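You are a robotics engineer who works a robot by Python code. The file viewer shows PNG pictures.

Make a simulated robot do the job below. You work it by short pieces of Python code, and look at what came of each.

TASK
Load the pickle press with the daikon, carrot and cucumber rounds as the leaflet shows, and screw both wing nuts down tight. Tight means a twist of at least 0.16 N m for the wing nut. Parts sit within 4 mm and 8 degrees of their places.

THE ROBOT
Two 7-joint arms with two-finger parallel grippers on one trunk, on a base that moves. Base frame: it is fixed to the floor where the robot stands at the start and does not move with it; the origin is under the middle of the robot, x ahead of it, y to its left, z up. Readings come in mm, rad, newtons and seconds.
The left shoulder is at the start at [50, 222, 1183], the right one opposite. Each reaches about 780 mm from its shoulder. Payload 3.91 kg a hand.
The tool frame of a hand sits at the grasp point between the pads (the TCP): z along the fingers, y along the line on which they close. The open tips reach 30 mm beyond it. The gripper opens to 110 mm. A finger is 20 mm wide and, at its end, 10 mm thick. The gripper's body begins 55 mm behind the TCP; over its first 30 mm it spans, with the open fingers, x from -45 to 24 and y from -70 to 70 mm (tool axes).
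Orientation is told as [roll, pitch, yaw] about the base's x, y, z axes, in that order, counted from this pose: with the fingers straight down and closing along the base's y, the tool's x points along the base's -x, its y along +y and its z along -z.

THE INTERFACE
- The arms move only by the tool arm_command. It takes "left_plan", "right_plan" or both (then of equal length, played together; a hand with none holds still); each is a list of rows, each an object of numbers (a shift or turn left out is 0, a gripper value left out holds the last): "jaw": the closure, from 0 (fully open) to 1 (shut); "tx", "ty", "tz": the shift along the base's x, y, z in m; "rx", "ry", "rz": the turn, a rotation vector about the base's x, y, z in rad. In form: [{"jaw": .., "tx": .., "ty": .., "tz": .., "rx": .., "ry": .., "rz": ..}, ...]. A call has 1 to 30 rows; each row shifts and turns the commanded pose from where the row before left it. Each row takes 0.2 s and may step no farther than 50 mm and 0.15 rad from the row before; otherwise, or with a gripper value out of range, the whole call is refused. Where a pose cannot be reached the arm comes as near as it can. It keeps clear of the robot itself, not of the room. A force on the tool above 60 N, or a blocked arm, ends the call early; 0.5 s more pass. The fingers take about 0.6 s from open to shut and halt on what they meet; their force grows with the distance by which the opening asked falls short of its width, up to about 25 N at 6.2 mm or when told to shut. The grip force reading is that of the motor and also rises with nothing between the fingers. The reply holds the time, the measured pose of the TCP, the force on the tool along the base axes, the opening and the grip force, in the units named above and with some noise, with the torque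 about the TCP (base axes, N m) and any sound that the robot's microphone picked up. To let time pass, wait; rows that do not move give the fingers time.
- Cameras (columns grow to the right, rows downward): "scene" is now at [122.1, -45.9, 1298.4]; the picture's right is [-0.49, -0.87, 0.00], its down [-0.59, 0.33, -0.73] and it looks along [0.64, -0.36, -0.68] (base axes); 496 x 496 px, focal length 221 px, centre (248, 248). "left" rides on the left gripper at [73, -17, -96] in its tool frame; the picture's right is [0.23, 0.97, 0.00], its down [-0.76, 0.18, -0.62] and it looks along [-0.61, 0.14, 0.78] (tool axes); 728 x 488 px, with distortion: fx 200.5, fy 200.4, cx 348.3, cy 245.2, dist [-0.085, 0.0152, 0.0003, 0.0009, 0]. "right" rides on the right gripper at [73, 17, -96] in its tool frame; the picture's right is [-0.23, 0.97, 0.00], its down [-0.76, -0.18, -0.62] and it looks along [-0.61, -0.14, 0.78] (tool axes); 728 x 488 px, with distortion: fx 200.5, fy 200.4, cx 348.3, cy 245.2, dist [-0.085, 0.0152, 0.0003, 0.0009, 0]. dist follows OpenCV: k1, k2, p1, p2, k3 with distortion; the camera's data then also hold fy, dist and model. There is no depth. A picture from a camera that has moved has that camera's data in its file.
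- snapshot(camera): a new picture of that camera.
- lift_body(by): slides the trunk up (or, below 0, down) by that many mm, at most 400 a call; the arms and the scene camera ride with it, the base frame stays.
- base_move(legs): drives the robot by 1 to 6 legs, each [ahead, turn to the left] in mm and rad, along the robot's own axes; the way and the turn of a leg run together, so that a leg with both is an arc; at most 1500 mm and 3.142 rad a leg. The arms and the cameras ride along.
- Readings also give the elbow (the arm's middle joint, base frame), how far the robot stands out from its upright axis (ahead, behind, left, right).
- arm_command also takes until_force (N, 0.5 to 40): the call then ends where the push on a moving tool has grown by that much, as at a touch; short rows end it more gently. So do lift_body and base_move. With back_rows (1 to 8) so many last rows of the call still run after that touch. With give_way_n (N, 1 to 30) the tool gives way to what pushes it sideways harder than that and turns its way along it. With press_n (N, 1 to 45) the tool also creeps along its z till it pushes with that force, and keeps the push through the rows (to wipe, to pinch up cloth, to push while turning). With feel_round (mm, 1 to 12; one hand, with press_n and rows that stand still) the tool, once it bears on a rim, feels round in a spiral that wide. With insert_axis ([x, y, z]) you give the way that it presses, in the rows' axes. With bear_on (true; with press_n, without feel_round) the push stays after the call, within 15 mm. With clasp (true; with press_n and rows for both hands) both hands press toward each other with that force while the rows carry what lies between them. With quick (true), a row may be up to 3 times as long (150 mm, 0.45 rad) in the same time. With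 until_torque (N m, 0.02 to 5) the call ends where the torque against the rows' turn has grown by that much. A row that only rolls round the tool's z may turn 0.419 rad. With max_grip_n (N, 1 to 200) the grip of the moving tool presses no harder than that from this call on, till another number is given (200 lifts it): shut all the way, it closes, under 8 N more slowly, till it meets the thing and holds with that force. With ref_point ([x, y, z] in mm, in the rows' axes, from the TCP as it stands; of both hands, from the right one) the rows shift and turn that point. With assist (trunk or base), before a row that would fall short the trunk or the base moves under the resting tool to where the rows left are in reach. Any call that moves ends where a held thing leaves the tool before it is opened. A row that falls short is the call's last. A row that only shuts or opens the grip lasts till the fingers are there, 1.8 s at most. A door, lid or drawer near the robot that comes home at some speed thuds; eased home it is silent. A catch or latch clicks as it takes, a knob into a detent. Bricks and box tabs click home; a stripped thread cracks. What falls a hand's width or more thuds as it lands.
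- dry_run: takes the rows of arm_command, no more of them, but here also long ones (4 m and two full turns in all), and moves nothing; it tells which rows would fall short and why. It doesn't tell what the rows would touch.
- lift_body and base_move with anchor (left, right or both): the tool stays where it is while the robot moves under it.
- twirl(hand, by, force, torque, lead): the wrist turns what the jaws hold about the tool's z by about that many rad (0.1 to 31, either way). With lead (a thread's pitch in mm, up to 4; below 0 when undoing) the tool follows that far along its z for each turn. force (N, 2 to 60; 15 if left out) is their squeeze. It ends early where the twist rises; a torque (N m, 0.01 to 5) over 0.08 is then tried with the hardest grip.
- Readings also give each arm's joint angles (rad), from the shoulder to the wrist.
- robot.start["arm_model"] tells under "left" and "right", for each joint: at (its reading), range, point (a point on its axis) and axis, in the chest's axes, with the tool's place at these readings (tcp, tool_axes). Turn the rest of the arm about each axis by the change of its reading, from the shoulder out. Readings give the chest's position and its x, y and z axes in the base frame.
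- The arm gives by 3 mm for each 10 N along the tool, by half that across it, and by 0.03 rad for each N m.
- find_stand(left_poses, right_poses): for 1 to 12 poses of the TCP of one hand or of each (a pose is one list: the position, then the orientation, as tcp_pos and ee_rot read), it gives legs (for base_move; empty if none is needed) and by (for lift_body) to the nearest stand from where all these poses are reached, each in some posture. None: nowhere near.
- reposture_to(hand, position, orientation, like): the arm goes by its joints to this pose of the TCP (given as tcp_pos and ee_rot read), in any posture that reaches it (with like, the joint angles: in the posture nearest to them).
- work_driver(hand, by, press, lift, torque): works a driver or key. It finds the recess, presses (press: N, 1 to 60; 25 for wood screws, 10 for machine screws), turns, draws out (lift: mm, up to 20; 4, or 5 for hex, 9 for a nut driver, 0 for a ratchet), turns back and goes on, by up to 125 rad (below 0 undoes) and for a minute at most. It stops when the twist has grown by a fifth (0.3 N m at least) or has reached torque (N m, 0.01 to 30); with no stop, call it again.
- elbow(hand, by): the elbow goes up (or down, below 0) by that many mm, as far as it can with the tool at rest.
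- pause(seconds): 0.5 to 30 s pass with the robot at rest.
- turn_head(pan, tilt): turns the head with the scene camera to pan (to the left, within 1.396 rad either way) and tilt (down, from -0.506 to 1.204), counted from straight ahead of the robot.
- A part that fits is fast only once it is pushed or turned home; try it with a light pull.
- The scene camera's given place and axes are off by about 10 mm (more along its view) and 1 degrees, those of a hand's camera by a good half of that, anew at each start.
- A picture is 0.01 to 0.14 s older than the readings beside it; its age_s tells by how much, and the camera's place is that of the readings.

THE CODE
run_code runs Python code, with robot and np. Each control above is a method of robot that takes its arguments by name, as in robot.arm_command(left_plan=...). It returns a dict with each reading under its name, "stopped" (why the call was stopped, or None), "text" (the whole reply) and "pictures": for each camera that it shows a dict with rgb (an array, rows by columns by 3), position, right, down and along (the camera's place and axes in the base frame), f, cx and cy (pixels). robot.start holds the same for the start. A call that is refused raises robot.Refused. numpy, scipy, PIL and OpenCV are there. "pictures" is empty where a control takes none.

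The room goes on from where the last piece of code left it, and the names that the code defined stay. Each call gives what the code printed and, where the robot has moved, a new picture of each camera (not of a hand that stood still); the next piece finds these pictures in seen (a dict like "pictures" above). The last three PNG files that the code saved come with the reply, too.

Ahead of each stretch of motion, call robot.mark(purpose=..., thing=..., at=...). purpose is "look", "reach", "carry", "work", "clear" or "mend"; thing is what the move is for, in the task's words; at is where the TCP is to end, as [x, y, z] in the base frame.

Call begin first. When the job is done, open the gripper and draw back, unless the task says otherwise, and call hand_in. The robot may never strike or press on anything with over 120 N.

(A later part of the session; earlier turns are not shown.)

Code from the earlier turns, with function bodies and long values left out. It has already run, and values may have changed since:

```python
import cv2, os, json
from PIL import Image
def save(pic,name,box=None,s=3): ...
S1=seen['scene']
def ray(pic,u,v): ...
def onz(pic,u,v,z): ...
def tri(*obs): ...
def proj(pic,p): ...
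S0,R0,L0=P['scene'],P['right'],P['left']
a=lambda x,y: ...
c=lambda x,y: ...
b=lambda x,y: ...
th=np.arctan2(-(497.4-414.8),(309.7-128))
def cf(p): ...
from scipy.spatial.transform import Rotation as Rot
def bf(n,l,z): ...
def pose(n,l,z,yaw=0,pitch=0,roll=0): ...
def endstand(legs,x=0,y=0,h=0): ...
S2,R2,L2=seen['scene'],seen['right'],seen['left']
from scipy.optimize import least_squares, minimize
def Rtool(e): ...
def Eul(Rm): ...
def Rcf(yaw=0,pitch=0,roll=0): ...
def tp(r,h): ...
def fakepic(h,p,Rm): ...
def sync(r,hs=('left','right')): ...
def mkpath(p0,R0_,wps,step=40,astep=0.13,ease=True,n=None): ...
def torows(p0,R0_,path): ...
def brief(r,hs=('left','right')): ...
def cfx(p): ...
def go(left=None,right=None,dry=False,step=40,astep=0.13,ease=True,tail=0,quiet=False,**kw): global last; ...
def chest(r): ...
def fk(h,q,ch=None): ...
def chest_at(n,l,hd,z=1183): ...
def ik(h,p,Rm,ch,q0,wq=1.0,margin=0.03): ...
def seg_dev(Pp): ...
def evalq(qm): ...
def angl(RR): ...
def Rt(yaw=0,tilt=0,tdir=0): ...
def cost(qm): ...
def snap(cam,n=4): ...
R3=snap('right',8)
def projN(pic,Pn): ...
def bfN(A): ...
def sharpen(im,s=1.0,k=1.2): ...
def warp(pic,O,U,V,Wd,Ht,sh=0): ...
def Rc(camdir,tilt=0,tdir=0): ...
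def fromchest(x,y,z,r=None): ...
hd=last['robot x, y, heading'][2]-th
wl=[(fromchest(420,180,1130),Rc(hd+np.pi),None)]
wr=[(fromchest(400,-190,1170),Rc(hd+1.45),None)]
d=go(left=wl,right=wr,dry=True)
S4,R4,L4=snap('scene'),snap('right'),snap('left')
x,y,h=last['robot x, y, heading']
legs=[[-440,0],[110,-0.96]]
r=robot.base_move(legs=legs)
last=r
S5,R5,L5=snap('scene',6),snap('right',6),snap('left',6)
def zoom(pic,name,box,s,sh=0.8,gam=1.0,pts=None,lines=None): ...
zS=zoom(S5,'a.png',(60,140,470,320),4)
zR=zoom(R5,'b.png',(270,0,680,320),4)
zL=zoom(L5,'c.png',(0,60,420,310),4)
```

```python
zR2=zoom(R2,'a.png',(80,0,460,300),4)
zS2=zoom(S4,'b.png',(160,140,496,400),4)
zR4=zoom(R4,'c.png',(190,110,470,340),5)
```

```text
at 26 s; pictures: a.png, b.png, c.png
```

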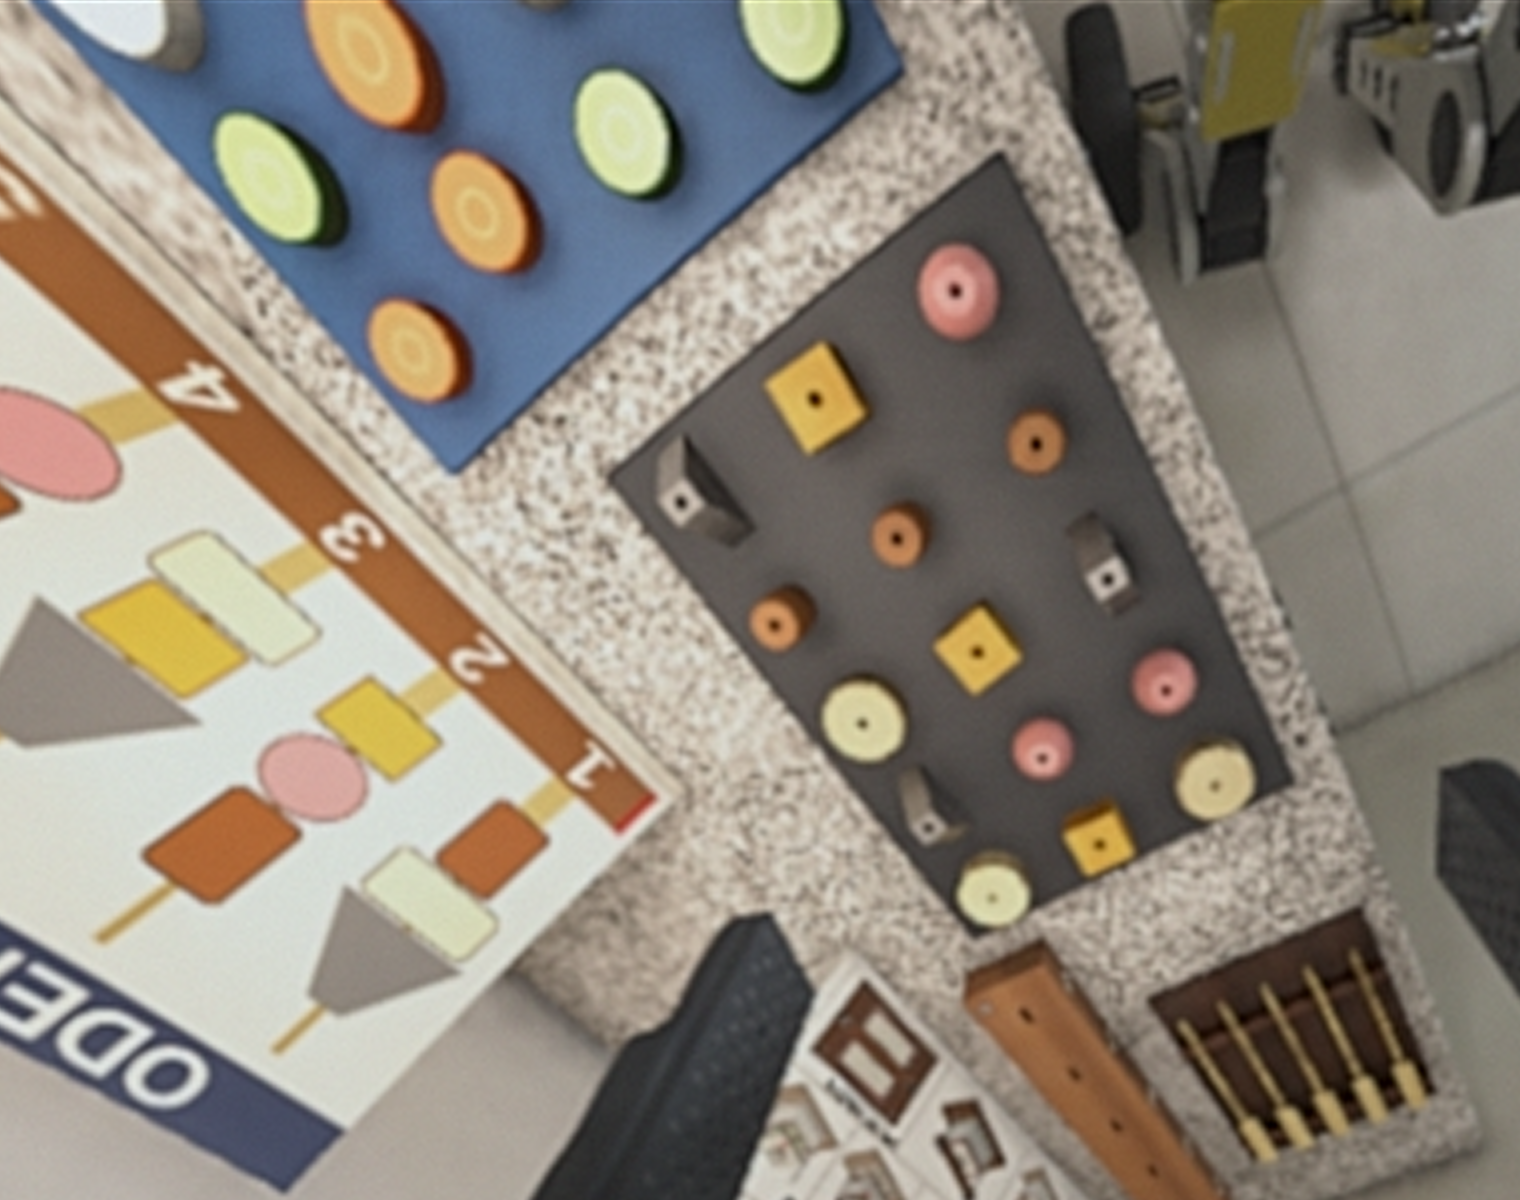

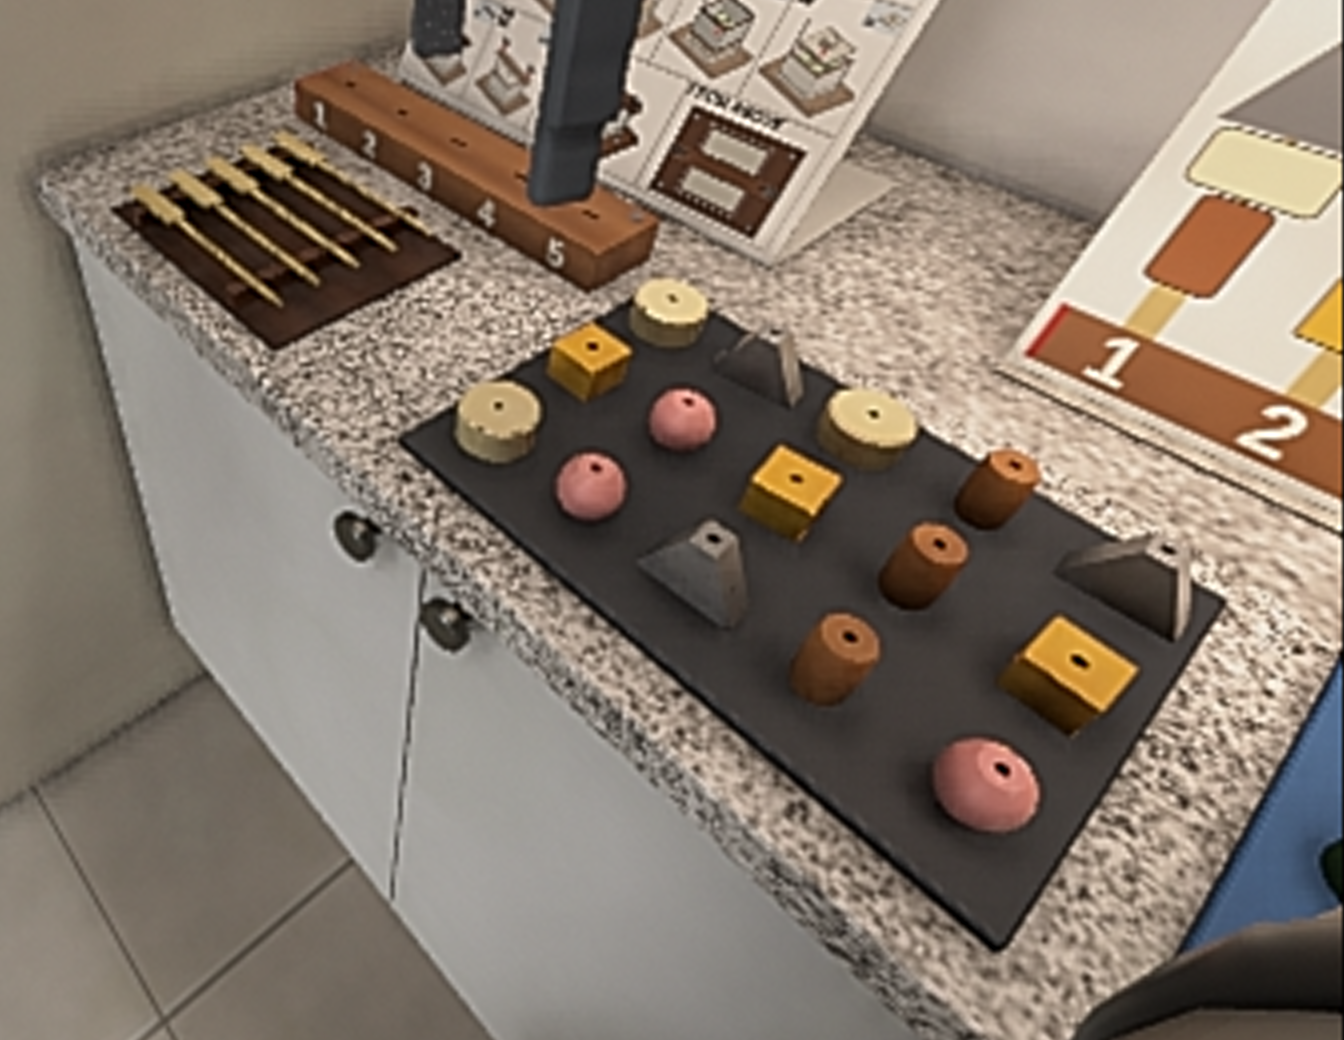

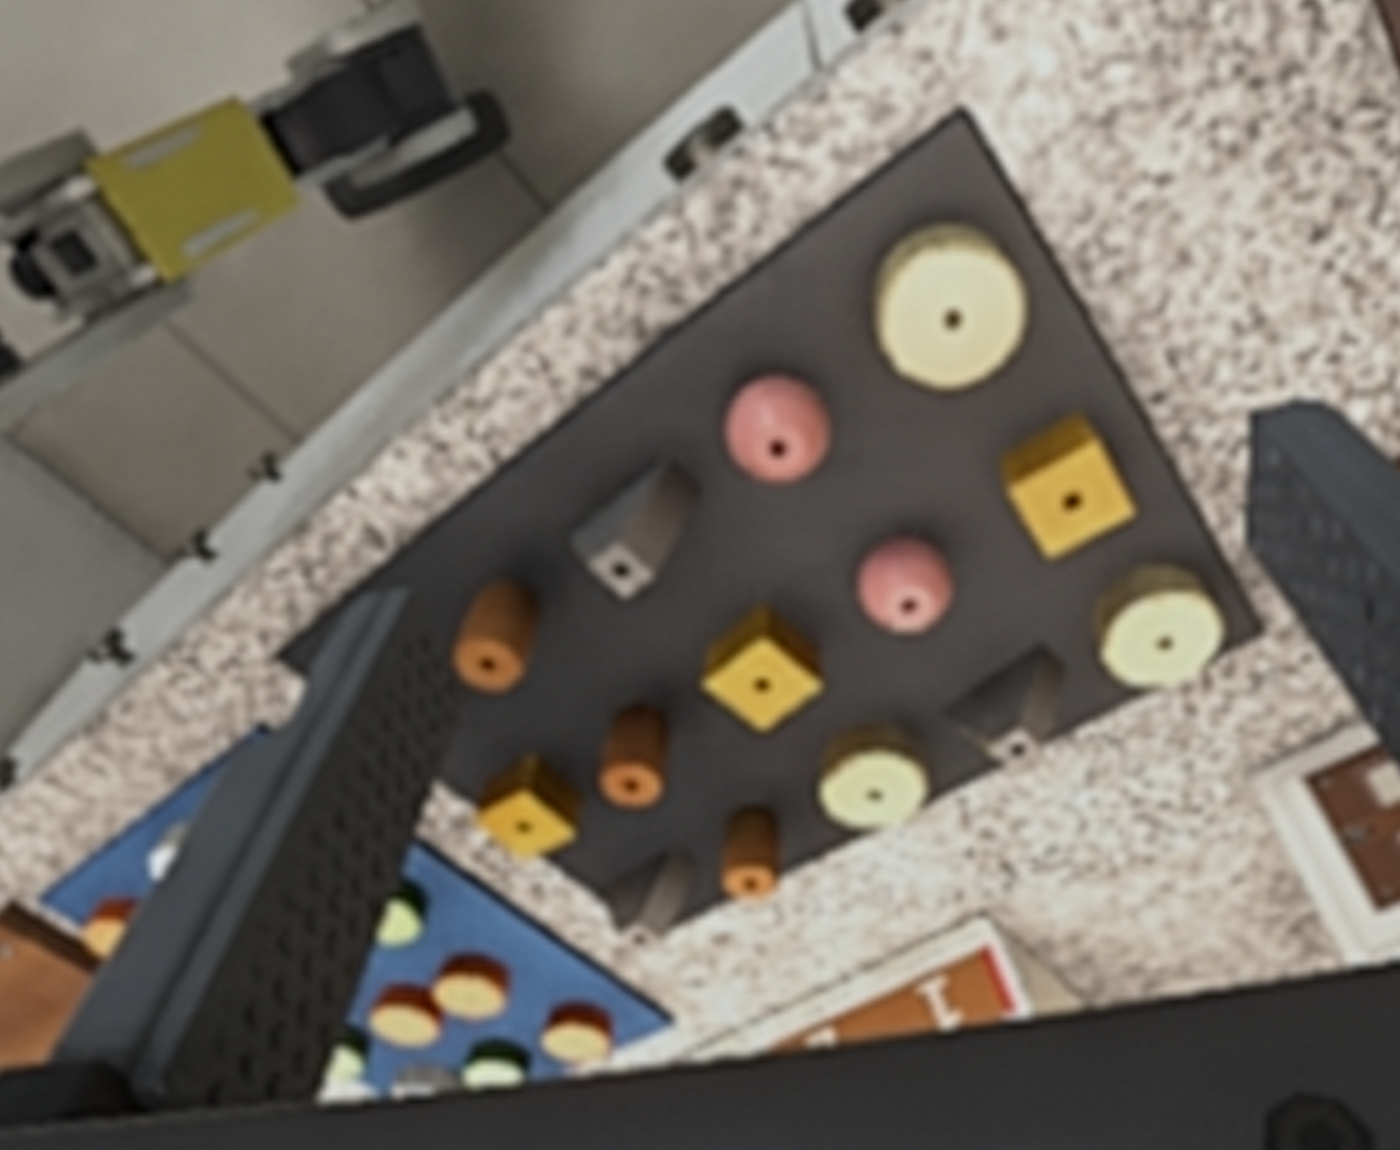

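```python
PICS=dict(S0=S0,S1=S1,S4=S4,S5=S5,R0=R0,R2=R2,R4=R4,R5=R5,L0=L0,L5=L5)
OBS={}
def add(pn,z,**kw):
    for k,v in kw.items(): OBS[(pn,k)]=np.array(z(*v) if z else v,float)
add('S5',zS,ca1=(415,528),da1=(235,551),cu1=(101,570),da2=(435,403),da3=(305,450),cu2=(185,447),cu3=(458,346),ca2=(343,354),ca3=(253,357),da4=(463,283),cu4=(367,286),ca4=(262,292),
 sFL=(579,580),sFR=(972,546),sBL=(587,396),sBR=(911,372),rFL=(643,577),rFR=(914,553),rBL=(638,391),rBR=(862,375),bFL=(540,612),bFR=(1015,570),bBR=(937,356),rodL0=(584,479),rodR0=(941,451),rodL1=(543,267),rodR1=(985,240),
 pin=(1130,471),tFL=(1055,560),tFR=(1313,548),tBR=(1206,375),tBL=(992,379),lFL=(996,354),lFR=(1167,347),lBR=(1111,249),mA_FL=(602,255),mA_FR=(756,251),mA_BL=(607,174),mA_BR=(749,170),
 mC_BL=(1268,408),mC_BR=(1424,374),mC_FR=(1586,508),mC_FL=(1408,551),mB_L=(1029,169),mB_F=(1146,220),mB_R=(1224,173),mB_B=(1108,123),slFL0=(824,235),slBL0=(798,157),slFL1=(829,144),slBL1=(802,69),slFR0=(979,226),barR=(1044,90),barL=(835,101),blFL=(38,642),blFR=(493,608),blBR=(541,267))
add('R5',zR,sFL=(131,127),sBL=(591,85),sFR=(218,750),sBR=(539,731),rFL=(149,257),rBL=(585,218),rFR=(209,678),rBR=(549,655),bFL=(68,46),bFR=(187,794),bBR=(574,768),rodL0=(360,108),rodR0=(378,739),rodR1=(411,926),
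 pin=(349,939),tFL=(207,838),tBL=(499,831),tFR=(231,1050),tBR=(471,1047),lFL=(567,842),lFR=(535,1026),mA_FR=(958,509),mA_BR=(1240,510),mA_FL=(1113,84),mC_FL=(245,1104),mC_BL=(430,1074),mC_BR=(450,1194),mC_FR=(298,1220),mB_L=(771,1070),mB_F=(823,1164),
 slFL0=(945,640),slBL0=(1220,630),slFL1=(1076,704),slBL1=(1414,686),barL=(1347,732),barR=(1118,1048),nutL=(775,297),nutR=(762,711),mA_pin=(1241,318))
add('L5',zL,ca1=(951,385),da1=(1188,487),cu1=(1340,553),cu2=(1231,693),ca3=(1139,789),ca4=(1123,878),ca2=(1037,743),cu4=(1001,833),sFL=(732,159),sBL=(710,511),sBR=(42,231),rFL=(633,101),rBL=(634,479),rBR=(212,300),bFL=(808,132),rodL0=(716,357),rodL1=(303,511),
 mA_FR=(470,669),mA_FL=(712,753),mA_BR=(497,808),slFL0=(373,644),slBL0=(422,802),slFL1=(177,737),slBL1=(281,901),barL=(346,869),blFR=(894,209),blFL=(1440,516),blBL=(1170,918),o1=(1579,678),o2=(1471,795),o3=(1592,867),o4=(1498,954),o5=(1592,966),o6=(1386,912),nutL=(598,580))
add('R2',zR2,cu1=(793,22),cu2=(623,132),ca3=(481,211),ca4=(414,351),ca2=(364,54),cu4=(272,178),blFL=(903,73),blBL=(453,475),o1=(955,290),o2=(815,399),o3=(897,539),o4=(774,625),o5=(862,723),o6=(681,501),o7=(1036,443),o8=(1107,579),o9=(977,652),o10=(1166,690),o11=(1042,758),o12=(1215,786),o13=(1099,845),o14=(992,898))
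add('S4',zS2,o1=(1002,769),o2=(1079,660),o3=(939,544),o4=(1015,465),o5=(873,414),o6=(1168,550),o7=(849,636),o8=(713,538),o9=(796,479),o10=(595,467),o11=(689,401),o12=(498,405),o13=(592,346),o14=(672,299))
add('R4',zR4,o2=(524,827),o3=(631,785),o4=(750,884),o5=(875,795),o7=(487,664),o8=(620,569),o9=(762,684),o10=(777,448),o11=(909,606),o12=(952,319),o13=(1072,501),o14=(1164,643),ca3=(470,995),ca4=(577,1042),ca2=(406,1023))
add('S0',a,sFL=(126,581),sFR=(537,554),sBR=(483,397),sBL=(138,414),pin=(712,492),rodL0=(133,490),rodR0=(508,467),slBL1=(373,94),slFL1=(400,165),slFR1=(582,156),slBR1=(540,88),slFR0=(566,261),slFL0=(395,270))
add('R0',c,sFL=(960,320),sFR=(661,272),sBR=(627,443),sBL=(887,477),pin=(484,307),slBL1=(607,750),slFL1=(623,665),slFR1=(468,652),slBR1=(473,738),slFL0=(624,594),slFR0=(485,579))
add('S1',b,sFL=(1089,914),rodL1=(1252,622))
add('L0',None,sFL=(187,195.3))
add('R5',zR,slBR1=(1210,960))
CAL={k:np.zeros(6) for k in 'SRL'};DP={}
def corr(pic,cam,dp=None,cal=None):
    cal=CAL[cam] if cal is None else cal
    A=np.array([pic['right'],pic['down'],pic['along']],float).T
    U,_,Vt=np.linalg.svd(A);A=U@Vt
    p=np.array(pic['position'],float)+A@cal[:3];A=A@Rot.from_rotvec(cal[3:6]).as_matrix()
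    if dp is not None: p=p+dp[:3];A=Rot.from_rotvec(dp[3:]).as_matrix()@A
    d=dict(pic);d.update(position=p,right=A[:,0],down=A[:,1],along=A[:,2]);return d
def C(pn): return corr(PICS[pn],pn[0],DP.get(pn))
PT={}
def BA(sp=1.0,sr=0.002,extra=None,verbose=True,skip=()):
    names=sorted({k for _,k in OBS if sum(1 for (p,kk) in OBS if kk==k and p not in skip)>=2});pns=sorted({p for p,k in OBS if k in names and p not in skip})
    X0=np.array([cfx(tri(*[(C(p),*OBS[(p,k)]) for p in pns if (p,k) in OBS])[0]) for k in names])
    idx={p:[i for i,k in enumerate(names) if (p,k) in OBS] for p in pns};UV={p:np.array([OBS[(p,names[i])] for i in idx[p]]) for p in pns}
    sc=np.array([1,1,1,.002,.002,.002])
    def unpack(x): return x[:18].reshape(3,6)*sc,x[18:18+6*len(pns)].reshape(-1,6)*sc,x[18+6*len(pns):].reshape(-1,3)
    def f(x,parts=False):
        cal,dp,X=unpack(x);rs=[]
        for j,p in enumerate(pns):
            rs.append((projN(corr(PICS[p],p[0],dp[j],cal['SRL'.index(p[0])]),bfN(X[idx[p]]))-UV[p]))
        if parts: return rs
        pri=[cal[0]/[8,8,12,.014,.014,.014],cal[1]/[4,4,6,.008,.008,.008],cal[2]/[4,4,6,.008,.008,.008],(dp/[sp,sp,sp,sr,sr,sr]).ravel()]
        ex=extra(dict(zip(names,X))) if extra else []
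        return np.concatenate([r_.ravel()/0.4 for r_ in rs]+pri+[np.array(ex,float)])
    x0=np.r_[(np.array([CAL[k] for k in 'SRL'])/sc).ravel(),np.array([DP.get(p,np.zeros(6))/sc for p in pns]).ravel(),X0.ravel()]
    s=least_squares(f,x0,loss='soft_l1',f_scale=2.0,max_nfev=25)
    cal,dp,X=unpack(s.x);cov=np.linalg.pinv(s.jac.T@s.jac);sd=np.sqrt(np.diag(cov))
    for i,k in enumerate('SRL'): CAL[k]=cal[i];print(k,cal[i][:3],np.degrees(cal[i][3:]),'sd',sd[6*i:6*i+3],np.degrees(sd[6*i+3:6*i+6]*.002))
    for j,p in enumerate(pns): DP[p]=dp[j]
    rs=f(s.x,True)
    for j,p in enumerate(pns):
        e=np.linalg.norm(rs[j],axis=1)
        if verbose: print(p,'rms',np.sqrt((e**2).mean()).round(2),'dp',dp[j][:3],np.degrees(dp[j][3:]),[(names[idx[p][i]],e[i].round(1).item()) for i in np.where(e>1.0)[0]])
    PT.update(dict(zip(names,X)));return names
nm=BA()
for k in nm:
    if k[0]!='o': print(k,PT[k].round(1))
```

```text
S [-10.6    3.93  -4.71] [ 0.52 -0.27 -0.48] sd [1.57 2.77 2.53] [0.16 0.15 0.12]
R [-1.53 -3.84  9.64] [-0.02 -0.17  0.08] sd [1.07 2.35 2.83] [0.12 0.13 0.12]
L [-0.98 -3.78  4.17] [-0.32  0.07 -0.22] sd [1.4  2.36 2.96] [0.2  0.19 0.16]
L0 rms 0.04 dp [0.22 0.09 0.07] [ 0.   -0.01  0.01] []
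L5 rms 0.42 dp [-0.33 -0.14 -0.29] [-0.   -0.01  0.  ] [('ca2', 1.0)]
R0 rms 0.33 dp [ 0.4  -0.38  0.56] [-0.04 -0.08 -0.1 ] []
R2 rms 0.27 dp [ 0.03 -0.96 -0.82] [-0.    0.   -0.02] []
R4 rms 0.15 dp [0.38 0.28 0.02] [ 0.01 -0.03  0.1 ] []
R5 rms 3.47 dp [ 0.37 -0.22 -0.1 ] [ 0.08 -0.03  0.01] [('mB_F', 20.9), ('mB_L', 3.9)]
S0 rms 0.4 dp [-0.3  -0.48 -0.24] [-0.07  0.1   0.04] [('slBR1', 1.1)]
S1 rms 0.42 dp [-0.33  0.19  0.05] [ 0.04  0.02 -0.01] []
S4 rms 0.12 dp [ 0.32  0.84 -0.35] [ 0.07 -0.    0.06] []
S5 rms 1.65 dp [-0.51  0.09  0.46] [-0.01 -0.02 -0.08] [('barR', 1.2), ('mB_F', 3.1), ('mB_L', 10.6)]
bBR [ 672.9 -124.2  921.2]
bFL [493.9 112.1 923.1]
bFR [ 500.3 -126.3  927.1]
barL [1033.3 -108.4  927. ]
barR [1064.3 -322.8  911.3]
blBL [800.  359.6 914.2]
blFL [501.7 356.6 914.3]
blFR [504.4 137.9 914.4]
ca1 [542.1 177.6 935.9]
ca2 [687.  249.7 935.1]
ca3 [687.1 303.7 935.4]
ca4 [758.  319.8 933.8]
cu1 [529.7 328.1 932.5]
cu2 [612.6 318.  934.3]
cu4 [757.1 250.6 935.7]
da1 [534.4 265.  935.3]
lFL [ 676.8 -164.5  916.8]
lFR [ 676.2 -281.1  917. ]
mA_BR [928.4 -19.5 917.5]
mA_FL [811.4  96.5 913.6]
mA_FR [811.2 -19.5 917.1]
mB_F [ 887.6 -363.   890.1]
mB_L [ 749.1 -215.1 1013.2]
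mC_BL [ 619.2 -323.4  911.8]
mC_BR [ 638.2 -435.1  916.8]
mC_FL [ 505.1 -342.5  914.4]
mC_FR [ 531.1 -467.3  909.7]
nutL [718.6  45.6 918.6]
pin [ 571.  -216.5  915.3]
rBL [649.4  65.9 925.6]
rBR [654.4 -72.7 924.5]
rFL [511.3  61.4 924.2]
rFR [515.7 -77.  925. ]
rodL0 [579.4  93.9 926.3]
rodL1 [ 578.6   94.5 1067.1]
rodR0 [ 584.9 -105.8  926.6]
rodR1 [ 585.5 -105.8 1066.8]
sBL [646.9  96.7 926.6]
sBR [ 653.  -103.7  927.5]
sFL [510.9  92.9 926.8]
sFR [ 516.5 -107.5  926.9]
slBL0 [955.6 -66.3 913.3]
slBL1 [954.1 -65.9 990. ]
slBR1 [ 959.4 -188.4  991.3]
slFL0 [832.4 -72.1 910.1]
slFL1 [831.5 -72.2 987.6]
slFR0 [ 832.6 -195.3  914.4]
slFR1 [ 841.7 -197.8  986.9]
tBL [ 640.4 -150.5  928.7]
tBR [ 639.1 -288.3  924.8]
tFL [ 506.3 -149.4  925.3]
tFR [ 503.4 -284.3  925.6]
at 26 s; pictures: none, as the robot has not moved
```

```python
del OBS[('R5','mB_F')],OBS[('R5','mB_L')]
add('R5',zR,mB_F=(771,1070),mB_R=(823,1164))
nm=BA()
def oz(pn,uv,z): return cfx(onz(C(pn),*uv,z)).round(1)
print('mB',PT['mB_F'],PT['mB_R'],[oz('S5',OBS[('S5',k)],915) for k in('mB_L','mB_F','mB_R','mB_B')])
print('mC',[oz('S5',OBS[('S5',k)],915) for k in('mC_BL','mC_BR','mC_FR','mC_FL')])
print('mA',[oz('S5',OBS[('S5',k)],915) for k in('mA_BL','mA_BR','mA_FR','mA_FL')])
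for z in (922,925,928): print('bar',z,oz('R5',OBS[('R5','barL')],z),oz('R5',OBS[('R5','barR')],z),oz('L5',OBS[('L5','barL')],z),oz('S5',OBS[('S5','barR')],z))
print('edge',oz('R5',(256,0),910),oz('R5',(287,150),910),oz('R5',(323,306),910),oz('L5',(330,101),910),oz('L5',(593,307),910))
print('wall',oz('R5',(680,118),910),oz('S5',zS(1185,80),910),oz('S5',zS(1500,400),910),oz('S5',zS(600,105),910),oz('S5',(487,289),910))
print('cab bottom',[oz('S5',uv,100) for uv in((180,399),(350,379))], [oz('S5',uv,0) for uv in((350,381),(370,425))])
print('knobs',[cf(tri((C('S5'),*u1),(C('S0'),*u2))[0]) for u1,u2 in(((241,338),(236,305)),((242,360),(237,332)),((243,375),(238,352)),((244,388),(240,369)),((344,326),(324,296)))])
print('knobs',[cf(tri((C('S5'),*u1),(C('L0'),*u2))[0]) for u1,u2 in(((241,338),(212,84)),((242,360),(257,86)),((243,375),(280,88)),((244,388),(293,89)))])
def topview(pn,name,n0,n1,l0,l1,z,s=3,grid=20,sh=0.8,gam=1.0,marks=()):
    pic=C(pn) if isinstance(pn,str) else pn
    Wd,Ht=int((l1-l0)*s),int((n1-n0)*s)
    im=warp(pic,np.array([n1,l1,z],float),np.array([0,l0-l1,0.]),np.array([n0-n1,0,0.]),Wd,Ht,sh)
    im=(255*(im/255.)**gam).astype(np.uint8).copy()
    if grid:
        for n in np.arange(np.ceil(n0/grid)*grid,n1,grid):
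            y=int(round((n1-n)*s));cv2.line(im,(0,y),(10,y),(0,255,0),1);cv2.putText(im,str(int(n)),(12,y+4),0,0.4,(0,255,0),1)
        for l in np.arange(np.ceil(l0/grid)*grid,l1,grid):
            x=int(round((l1-l)*s));cv2.line(im,(x,0),(x,10),(0,255,0),1);cv2.putText(im,str(int(l)),(x-12,22),0,0.4,(0,255,0),1)
    for m in marks:
        m=np.atleast_2d(np.array(m,float));xy=np.c_[(l1-m[:,1])*s,(n1-m[:,0])*s]
        if len(m)==1: cv2.drawMarker(im,tuple(int(round(v)) for v in xy[0]),(0,255,255),cv2.MARKER_CROSS,11,1)
        else: cv2.polylines(im,[np.round(xy*16).astype(np.int32)],False,(0,255,255),1,cv2.LINE_AA,4)
    if name: Image.fromarray(im).save(name)
    return im
topview('R5','a.png',440,1120,-500,160,915,2,50)
topview('S5','b.png',440,1120,-500,400,915,1.6,50)
```

```text
S [-10.14  -0.25  -8.82] [ 0.59 -0.36 -0.52] sd [1.54 2.53 2.32] [0.15 0.15 0.12]
R [-2.22 -0.53  4.3 ] [-0.08 -0.1   0.13] sd [1.06 2.13 2.57] [0.12 0.13 0.12]
L [-0.43 -0.04 -0.94] [-0.33  0.   -0.25] sd [1.39 2.15 2.7 ] [0.2  0.19 0.16]
L0 rms 0.06 dp [0.38 0.05 0.2 ] [-0.   -0.02  0.01] []
L5 rms 0.41 dp [-0.39 -0.04 -0.18] [-0. -0.  0.] []
R0 rms 0.34 dp [0.66 0.   0.39] [-0.01 -0.09 -0.04] []
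R2 rms 0.26 dp [-0.13 -0.75 -0.68] [-0.02  0.01 -0.03] []
R4 rms 0.16 dp [0.42 0.04 0.01] [-0.   -0.02  0.09] []
R5 rms 0.28 dp [-0.06  0.27  0.14] [ 0.07 -0.02 -0.02] []
S0 rms 0.38 dp [-0.22 -0.43 -0.21] [-0.07  0.09  0.02] [('slBR1', 1.0)]
S1 rms 0.41 dp [-0.05  0.37  0.26] [ 0.05 -0.03  0.02] []
S4 rms 0.12 dp [-0.15  0.52 -0.25] [0.05 0.02 0.02] []
S5 rms 0.37 dp [-0.42 -0.06  0.29] [ 0.01 -0.01 -0.04] []
mB [ 826.54 -324.01  924.28] [ 895.98 -419.9   922.98] [array([ 928.6, -264. ,  915. ]), array([ 842. , -333.8,  915. ]), array([ 910.1, -429.7,  915. ]), array([1007.6, -362.8,  915. ])]
mC [array([ 624. , -326.4,  915. ]), array([ 647.9, -443.9,  915. ]), array([ 532.2, -466.2,  915. ]), array([ 510.5, -348. ,  915. ])]
mA [array([945.5, 100.1, 915. ]), array([943.8, -21.9, 915. ]), array([820.3, -18.6, 915. ]), array([823.1,  98.8, 915. ])]
bar 922 [1049.7 -112.7  922. ] [1057.2 -319.5  922. ] [1060.7 -124.9  922. ] [1065.5 -318.   922. ]
bar 925 [1045.4 -111.5  925. ] [1052.8 -316.5  925. ] [1054.3 -121.   925. ] [1059.  -315.3  925. ]
bar 928 [1041.1 -110.3  928. ] [1048.5 -313.4  928. ] [1047.8 -117.2  928. ] [1052.5 -312.5  928. ]
edge [454. 130. 910.] [456.6 -46.9 910. ] [ 464.6 -482.6  910. ] [421.7 256.6 910. ] [ 427.6 1194.5  910. ]
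wall [1089.6  -15.9  910. ] [1104.4 -480.1  910. ] [ 625.5 -483.6  910. ] [1088.9  113.5  910. ] [ 474.6 -492.6  910. ]
cab bottom [array([488.6, 317.5, 100. ]), array([ 511.3, -486.2,  100. ])] [array([ 524.5, -525.3,    0. ]), array([ 343.4, -546.5,    0. ])]
knobs [array([451.,  26., 808.]), array([453.,  27., 660.]), array([458.,  27., 506.]), array([456.,  24., 347.]), array([ 460., -210.,  813.])]
knobs [array([453.,  27., 803.]), array([454.,  27., 657.]), array([457.,  27., 504.]), array([459.,  24., 343.])]
at 26 s; pictures: a.png, b.png
```

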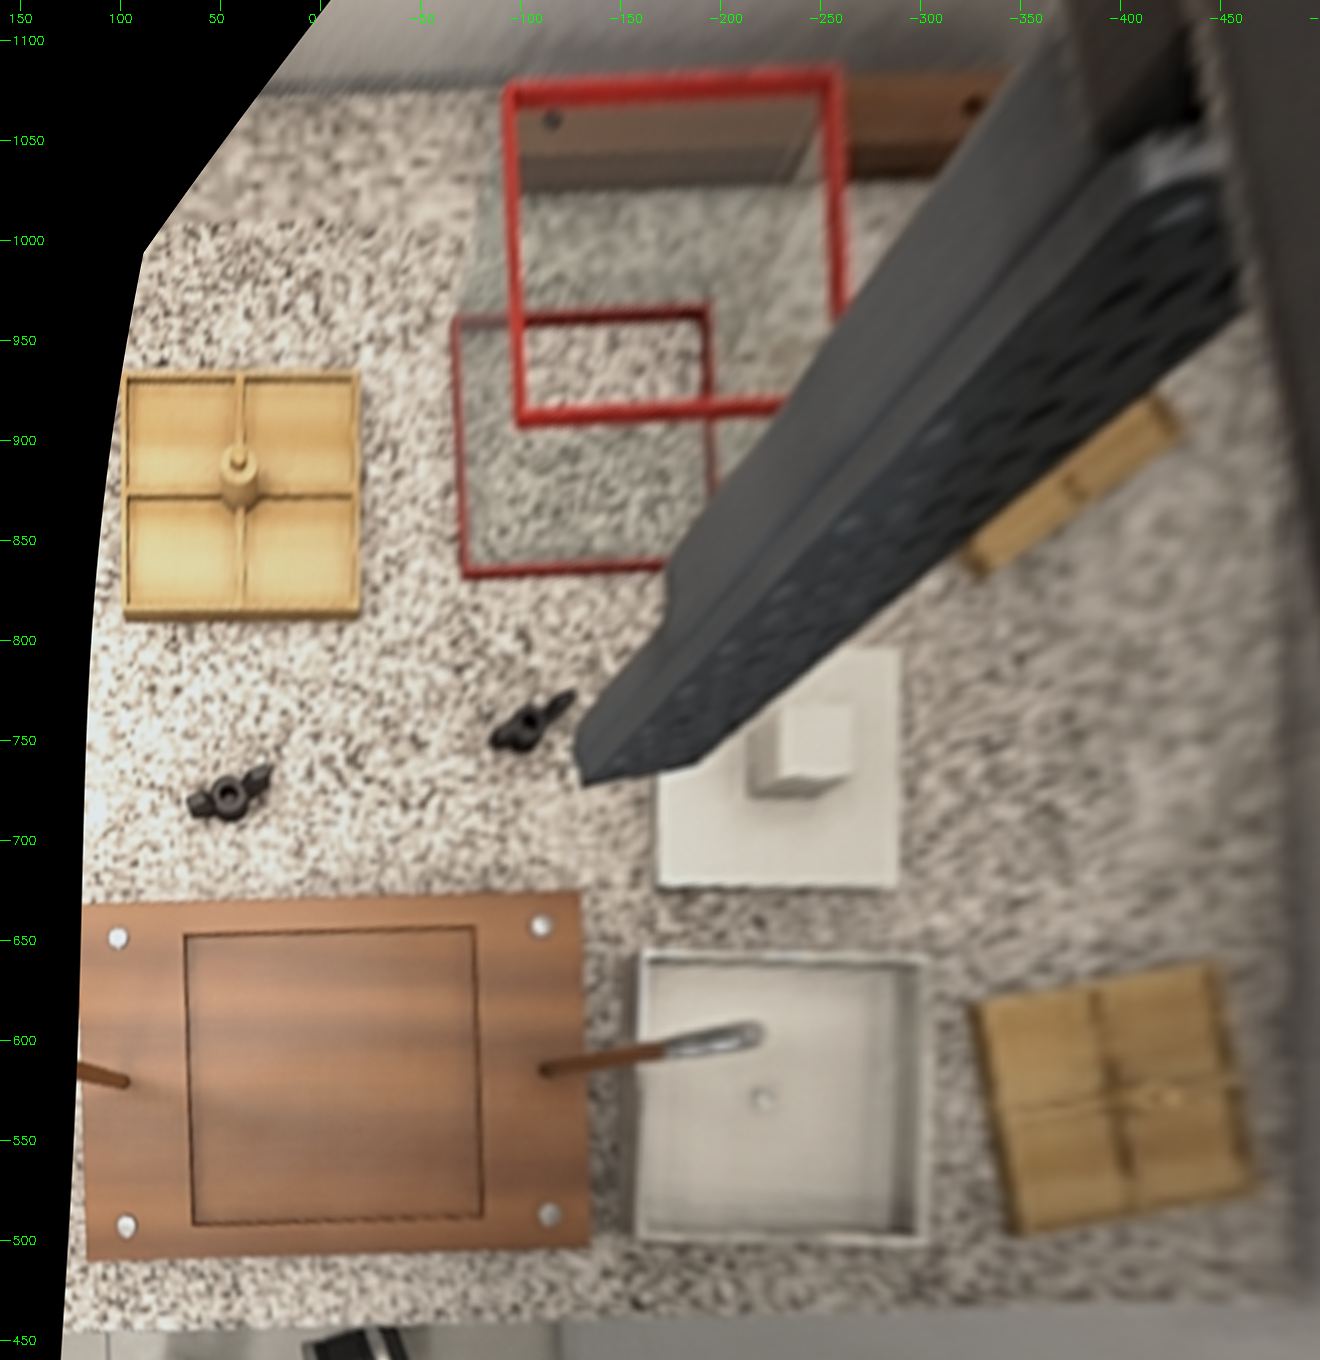

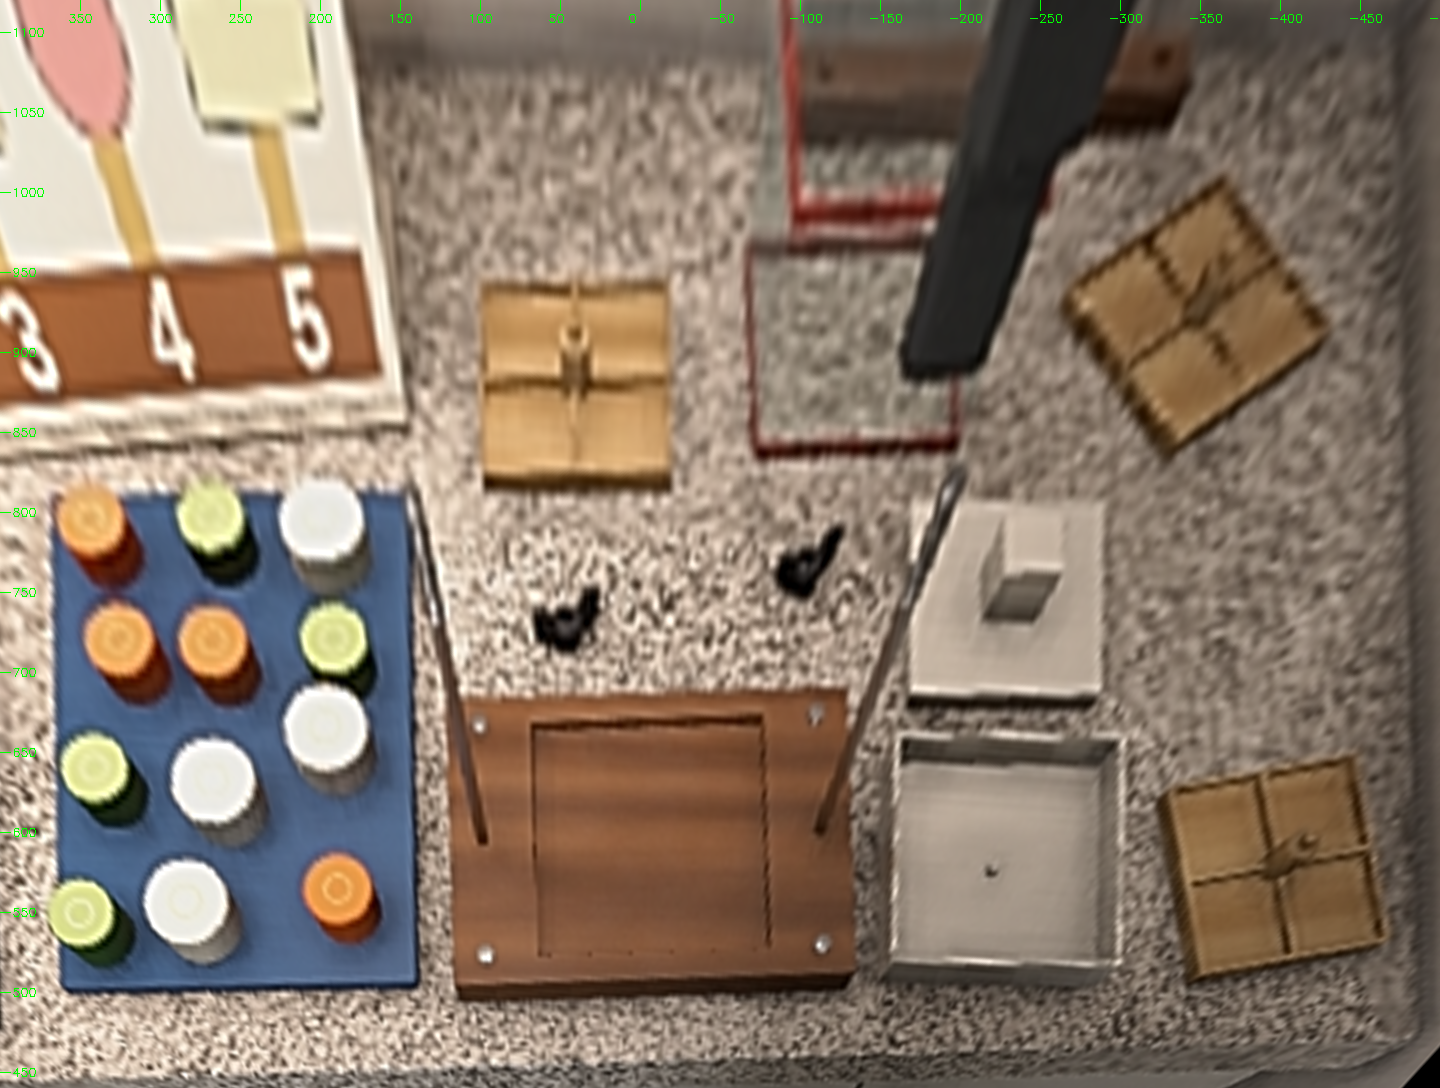

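```python
def toolpts(pn,h,pts,r=None):
    # project tool-frame points using the nominal mount + calibration (no pose noise)
    t,Rc_=NOM[h];d=dict(PICS[pn]);d.update(position=t,right=Rc_[:,0],down=Rc_[:,1],along=Rc_[:,2])
    return projN(corr(d,pn[0]),np.array(pts,float))
NOM={}
for h,pic in(('right',R5),('left',L5)):
    p,Rm=tp(last,h);print(h,(Rm.T@(pic['position']-p)).round(2),(Rm.T@np.array([pic['right'],pic['down'],pic['along']]).T).T.round(4).tolist())
    NOM[h]=(Rm.T@(pic['position']-p),Rm.T@np.array([pic['right'],pic['down'],pic['along']]).T)
print(robot.snapshot(camera='right').keys())
tips=[(x,y,z) for y in(-55,55) for x in(-10,10) for z in(30,0)]+[(x,y,30) for y in(-65,65) for x in(-10,10)]
PICS['R3']=R3
z1=zoom(R3,'a.png',(220,170,500,300),6,gam=0.6,pts=list(toolpts('R5','right',tips)))
z2=zoom(L4,'b.png',(210,170,490,300),6,gam=0.6,pts=list(toolpts('L5','left',tips)))
zoom(S4,'c.png',(190,0,360,200),6,gam=0.7)
```

```text
right [ 72.73  16.79 -94.35] [[-0.2272, 0.9738, -0.0008], [-0.7616, -0.1782, -0.6229], [-0.6068, -0.1409, 0.7822]]
left [ 72.54 -17.4  -96.56] [[0.2272, 0.9739, -0.0013], [-0.7609, 0.1766, -0.6243], [-0.6078, 0.1429, 0.7812]]
dict_keys(['stopped', 'text', 'taken', 'pictures'])
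at 26 s; pictures: a.png, b.png, c.png
```

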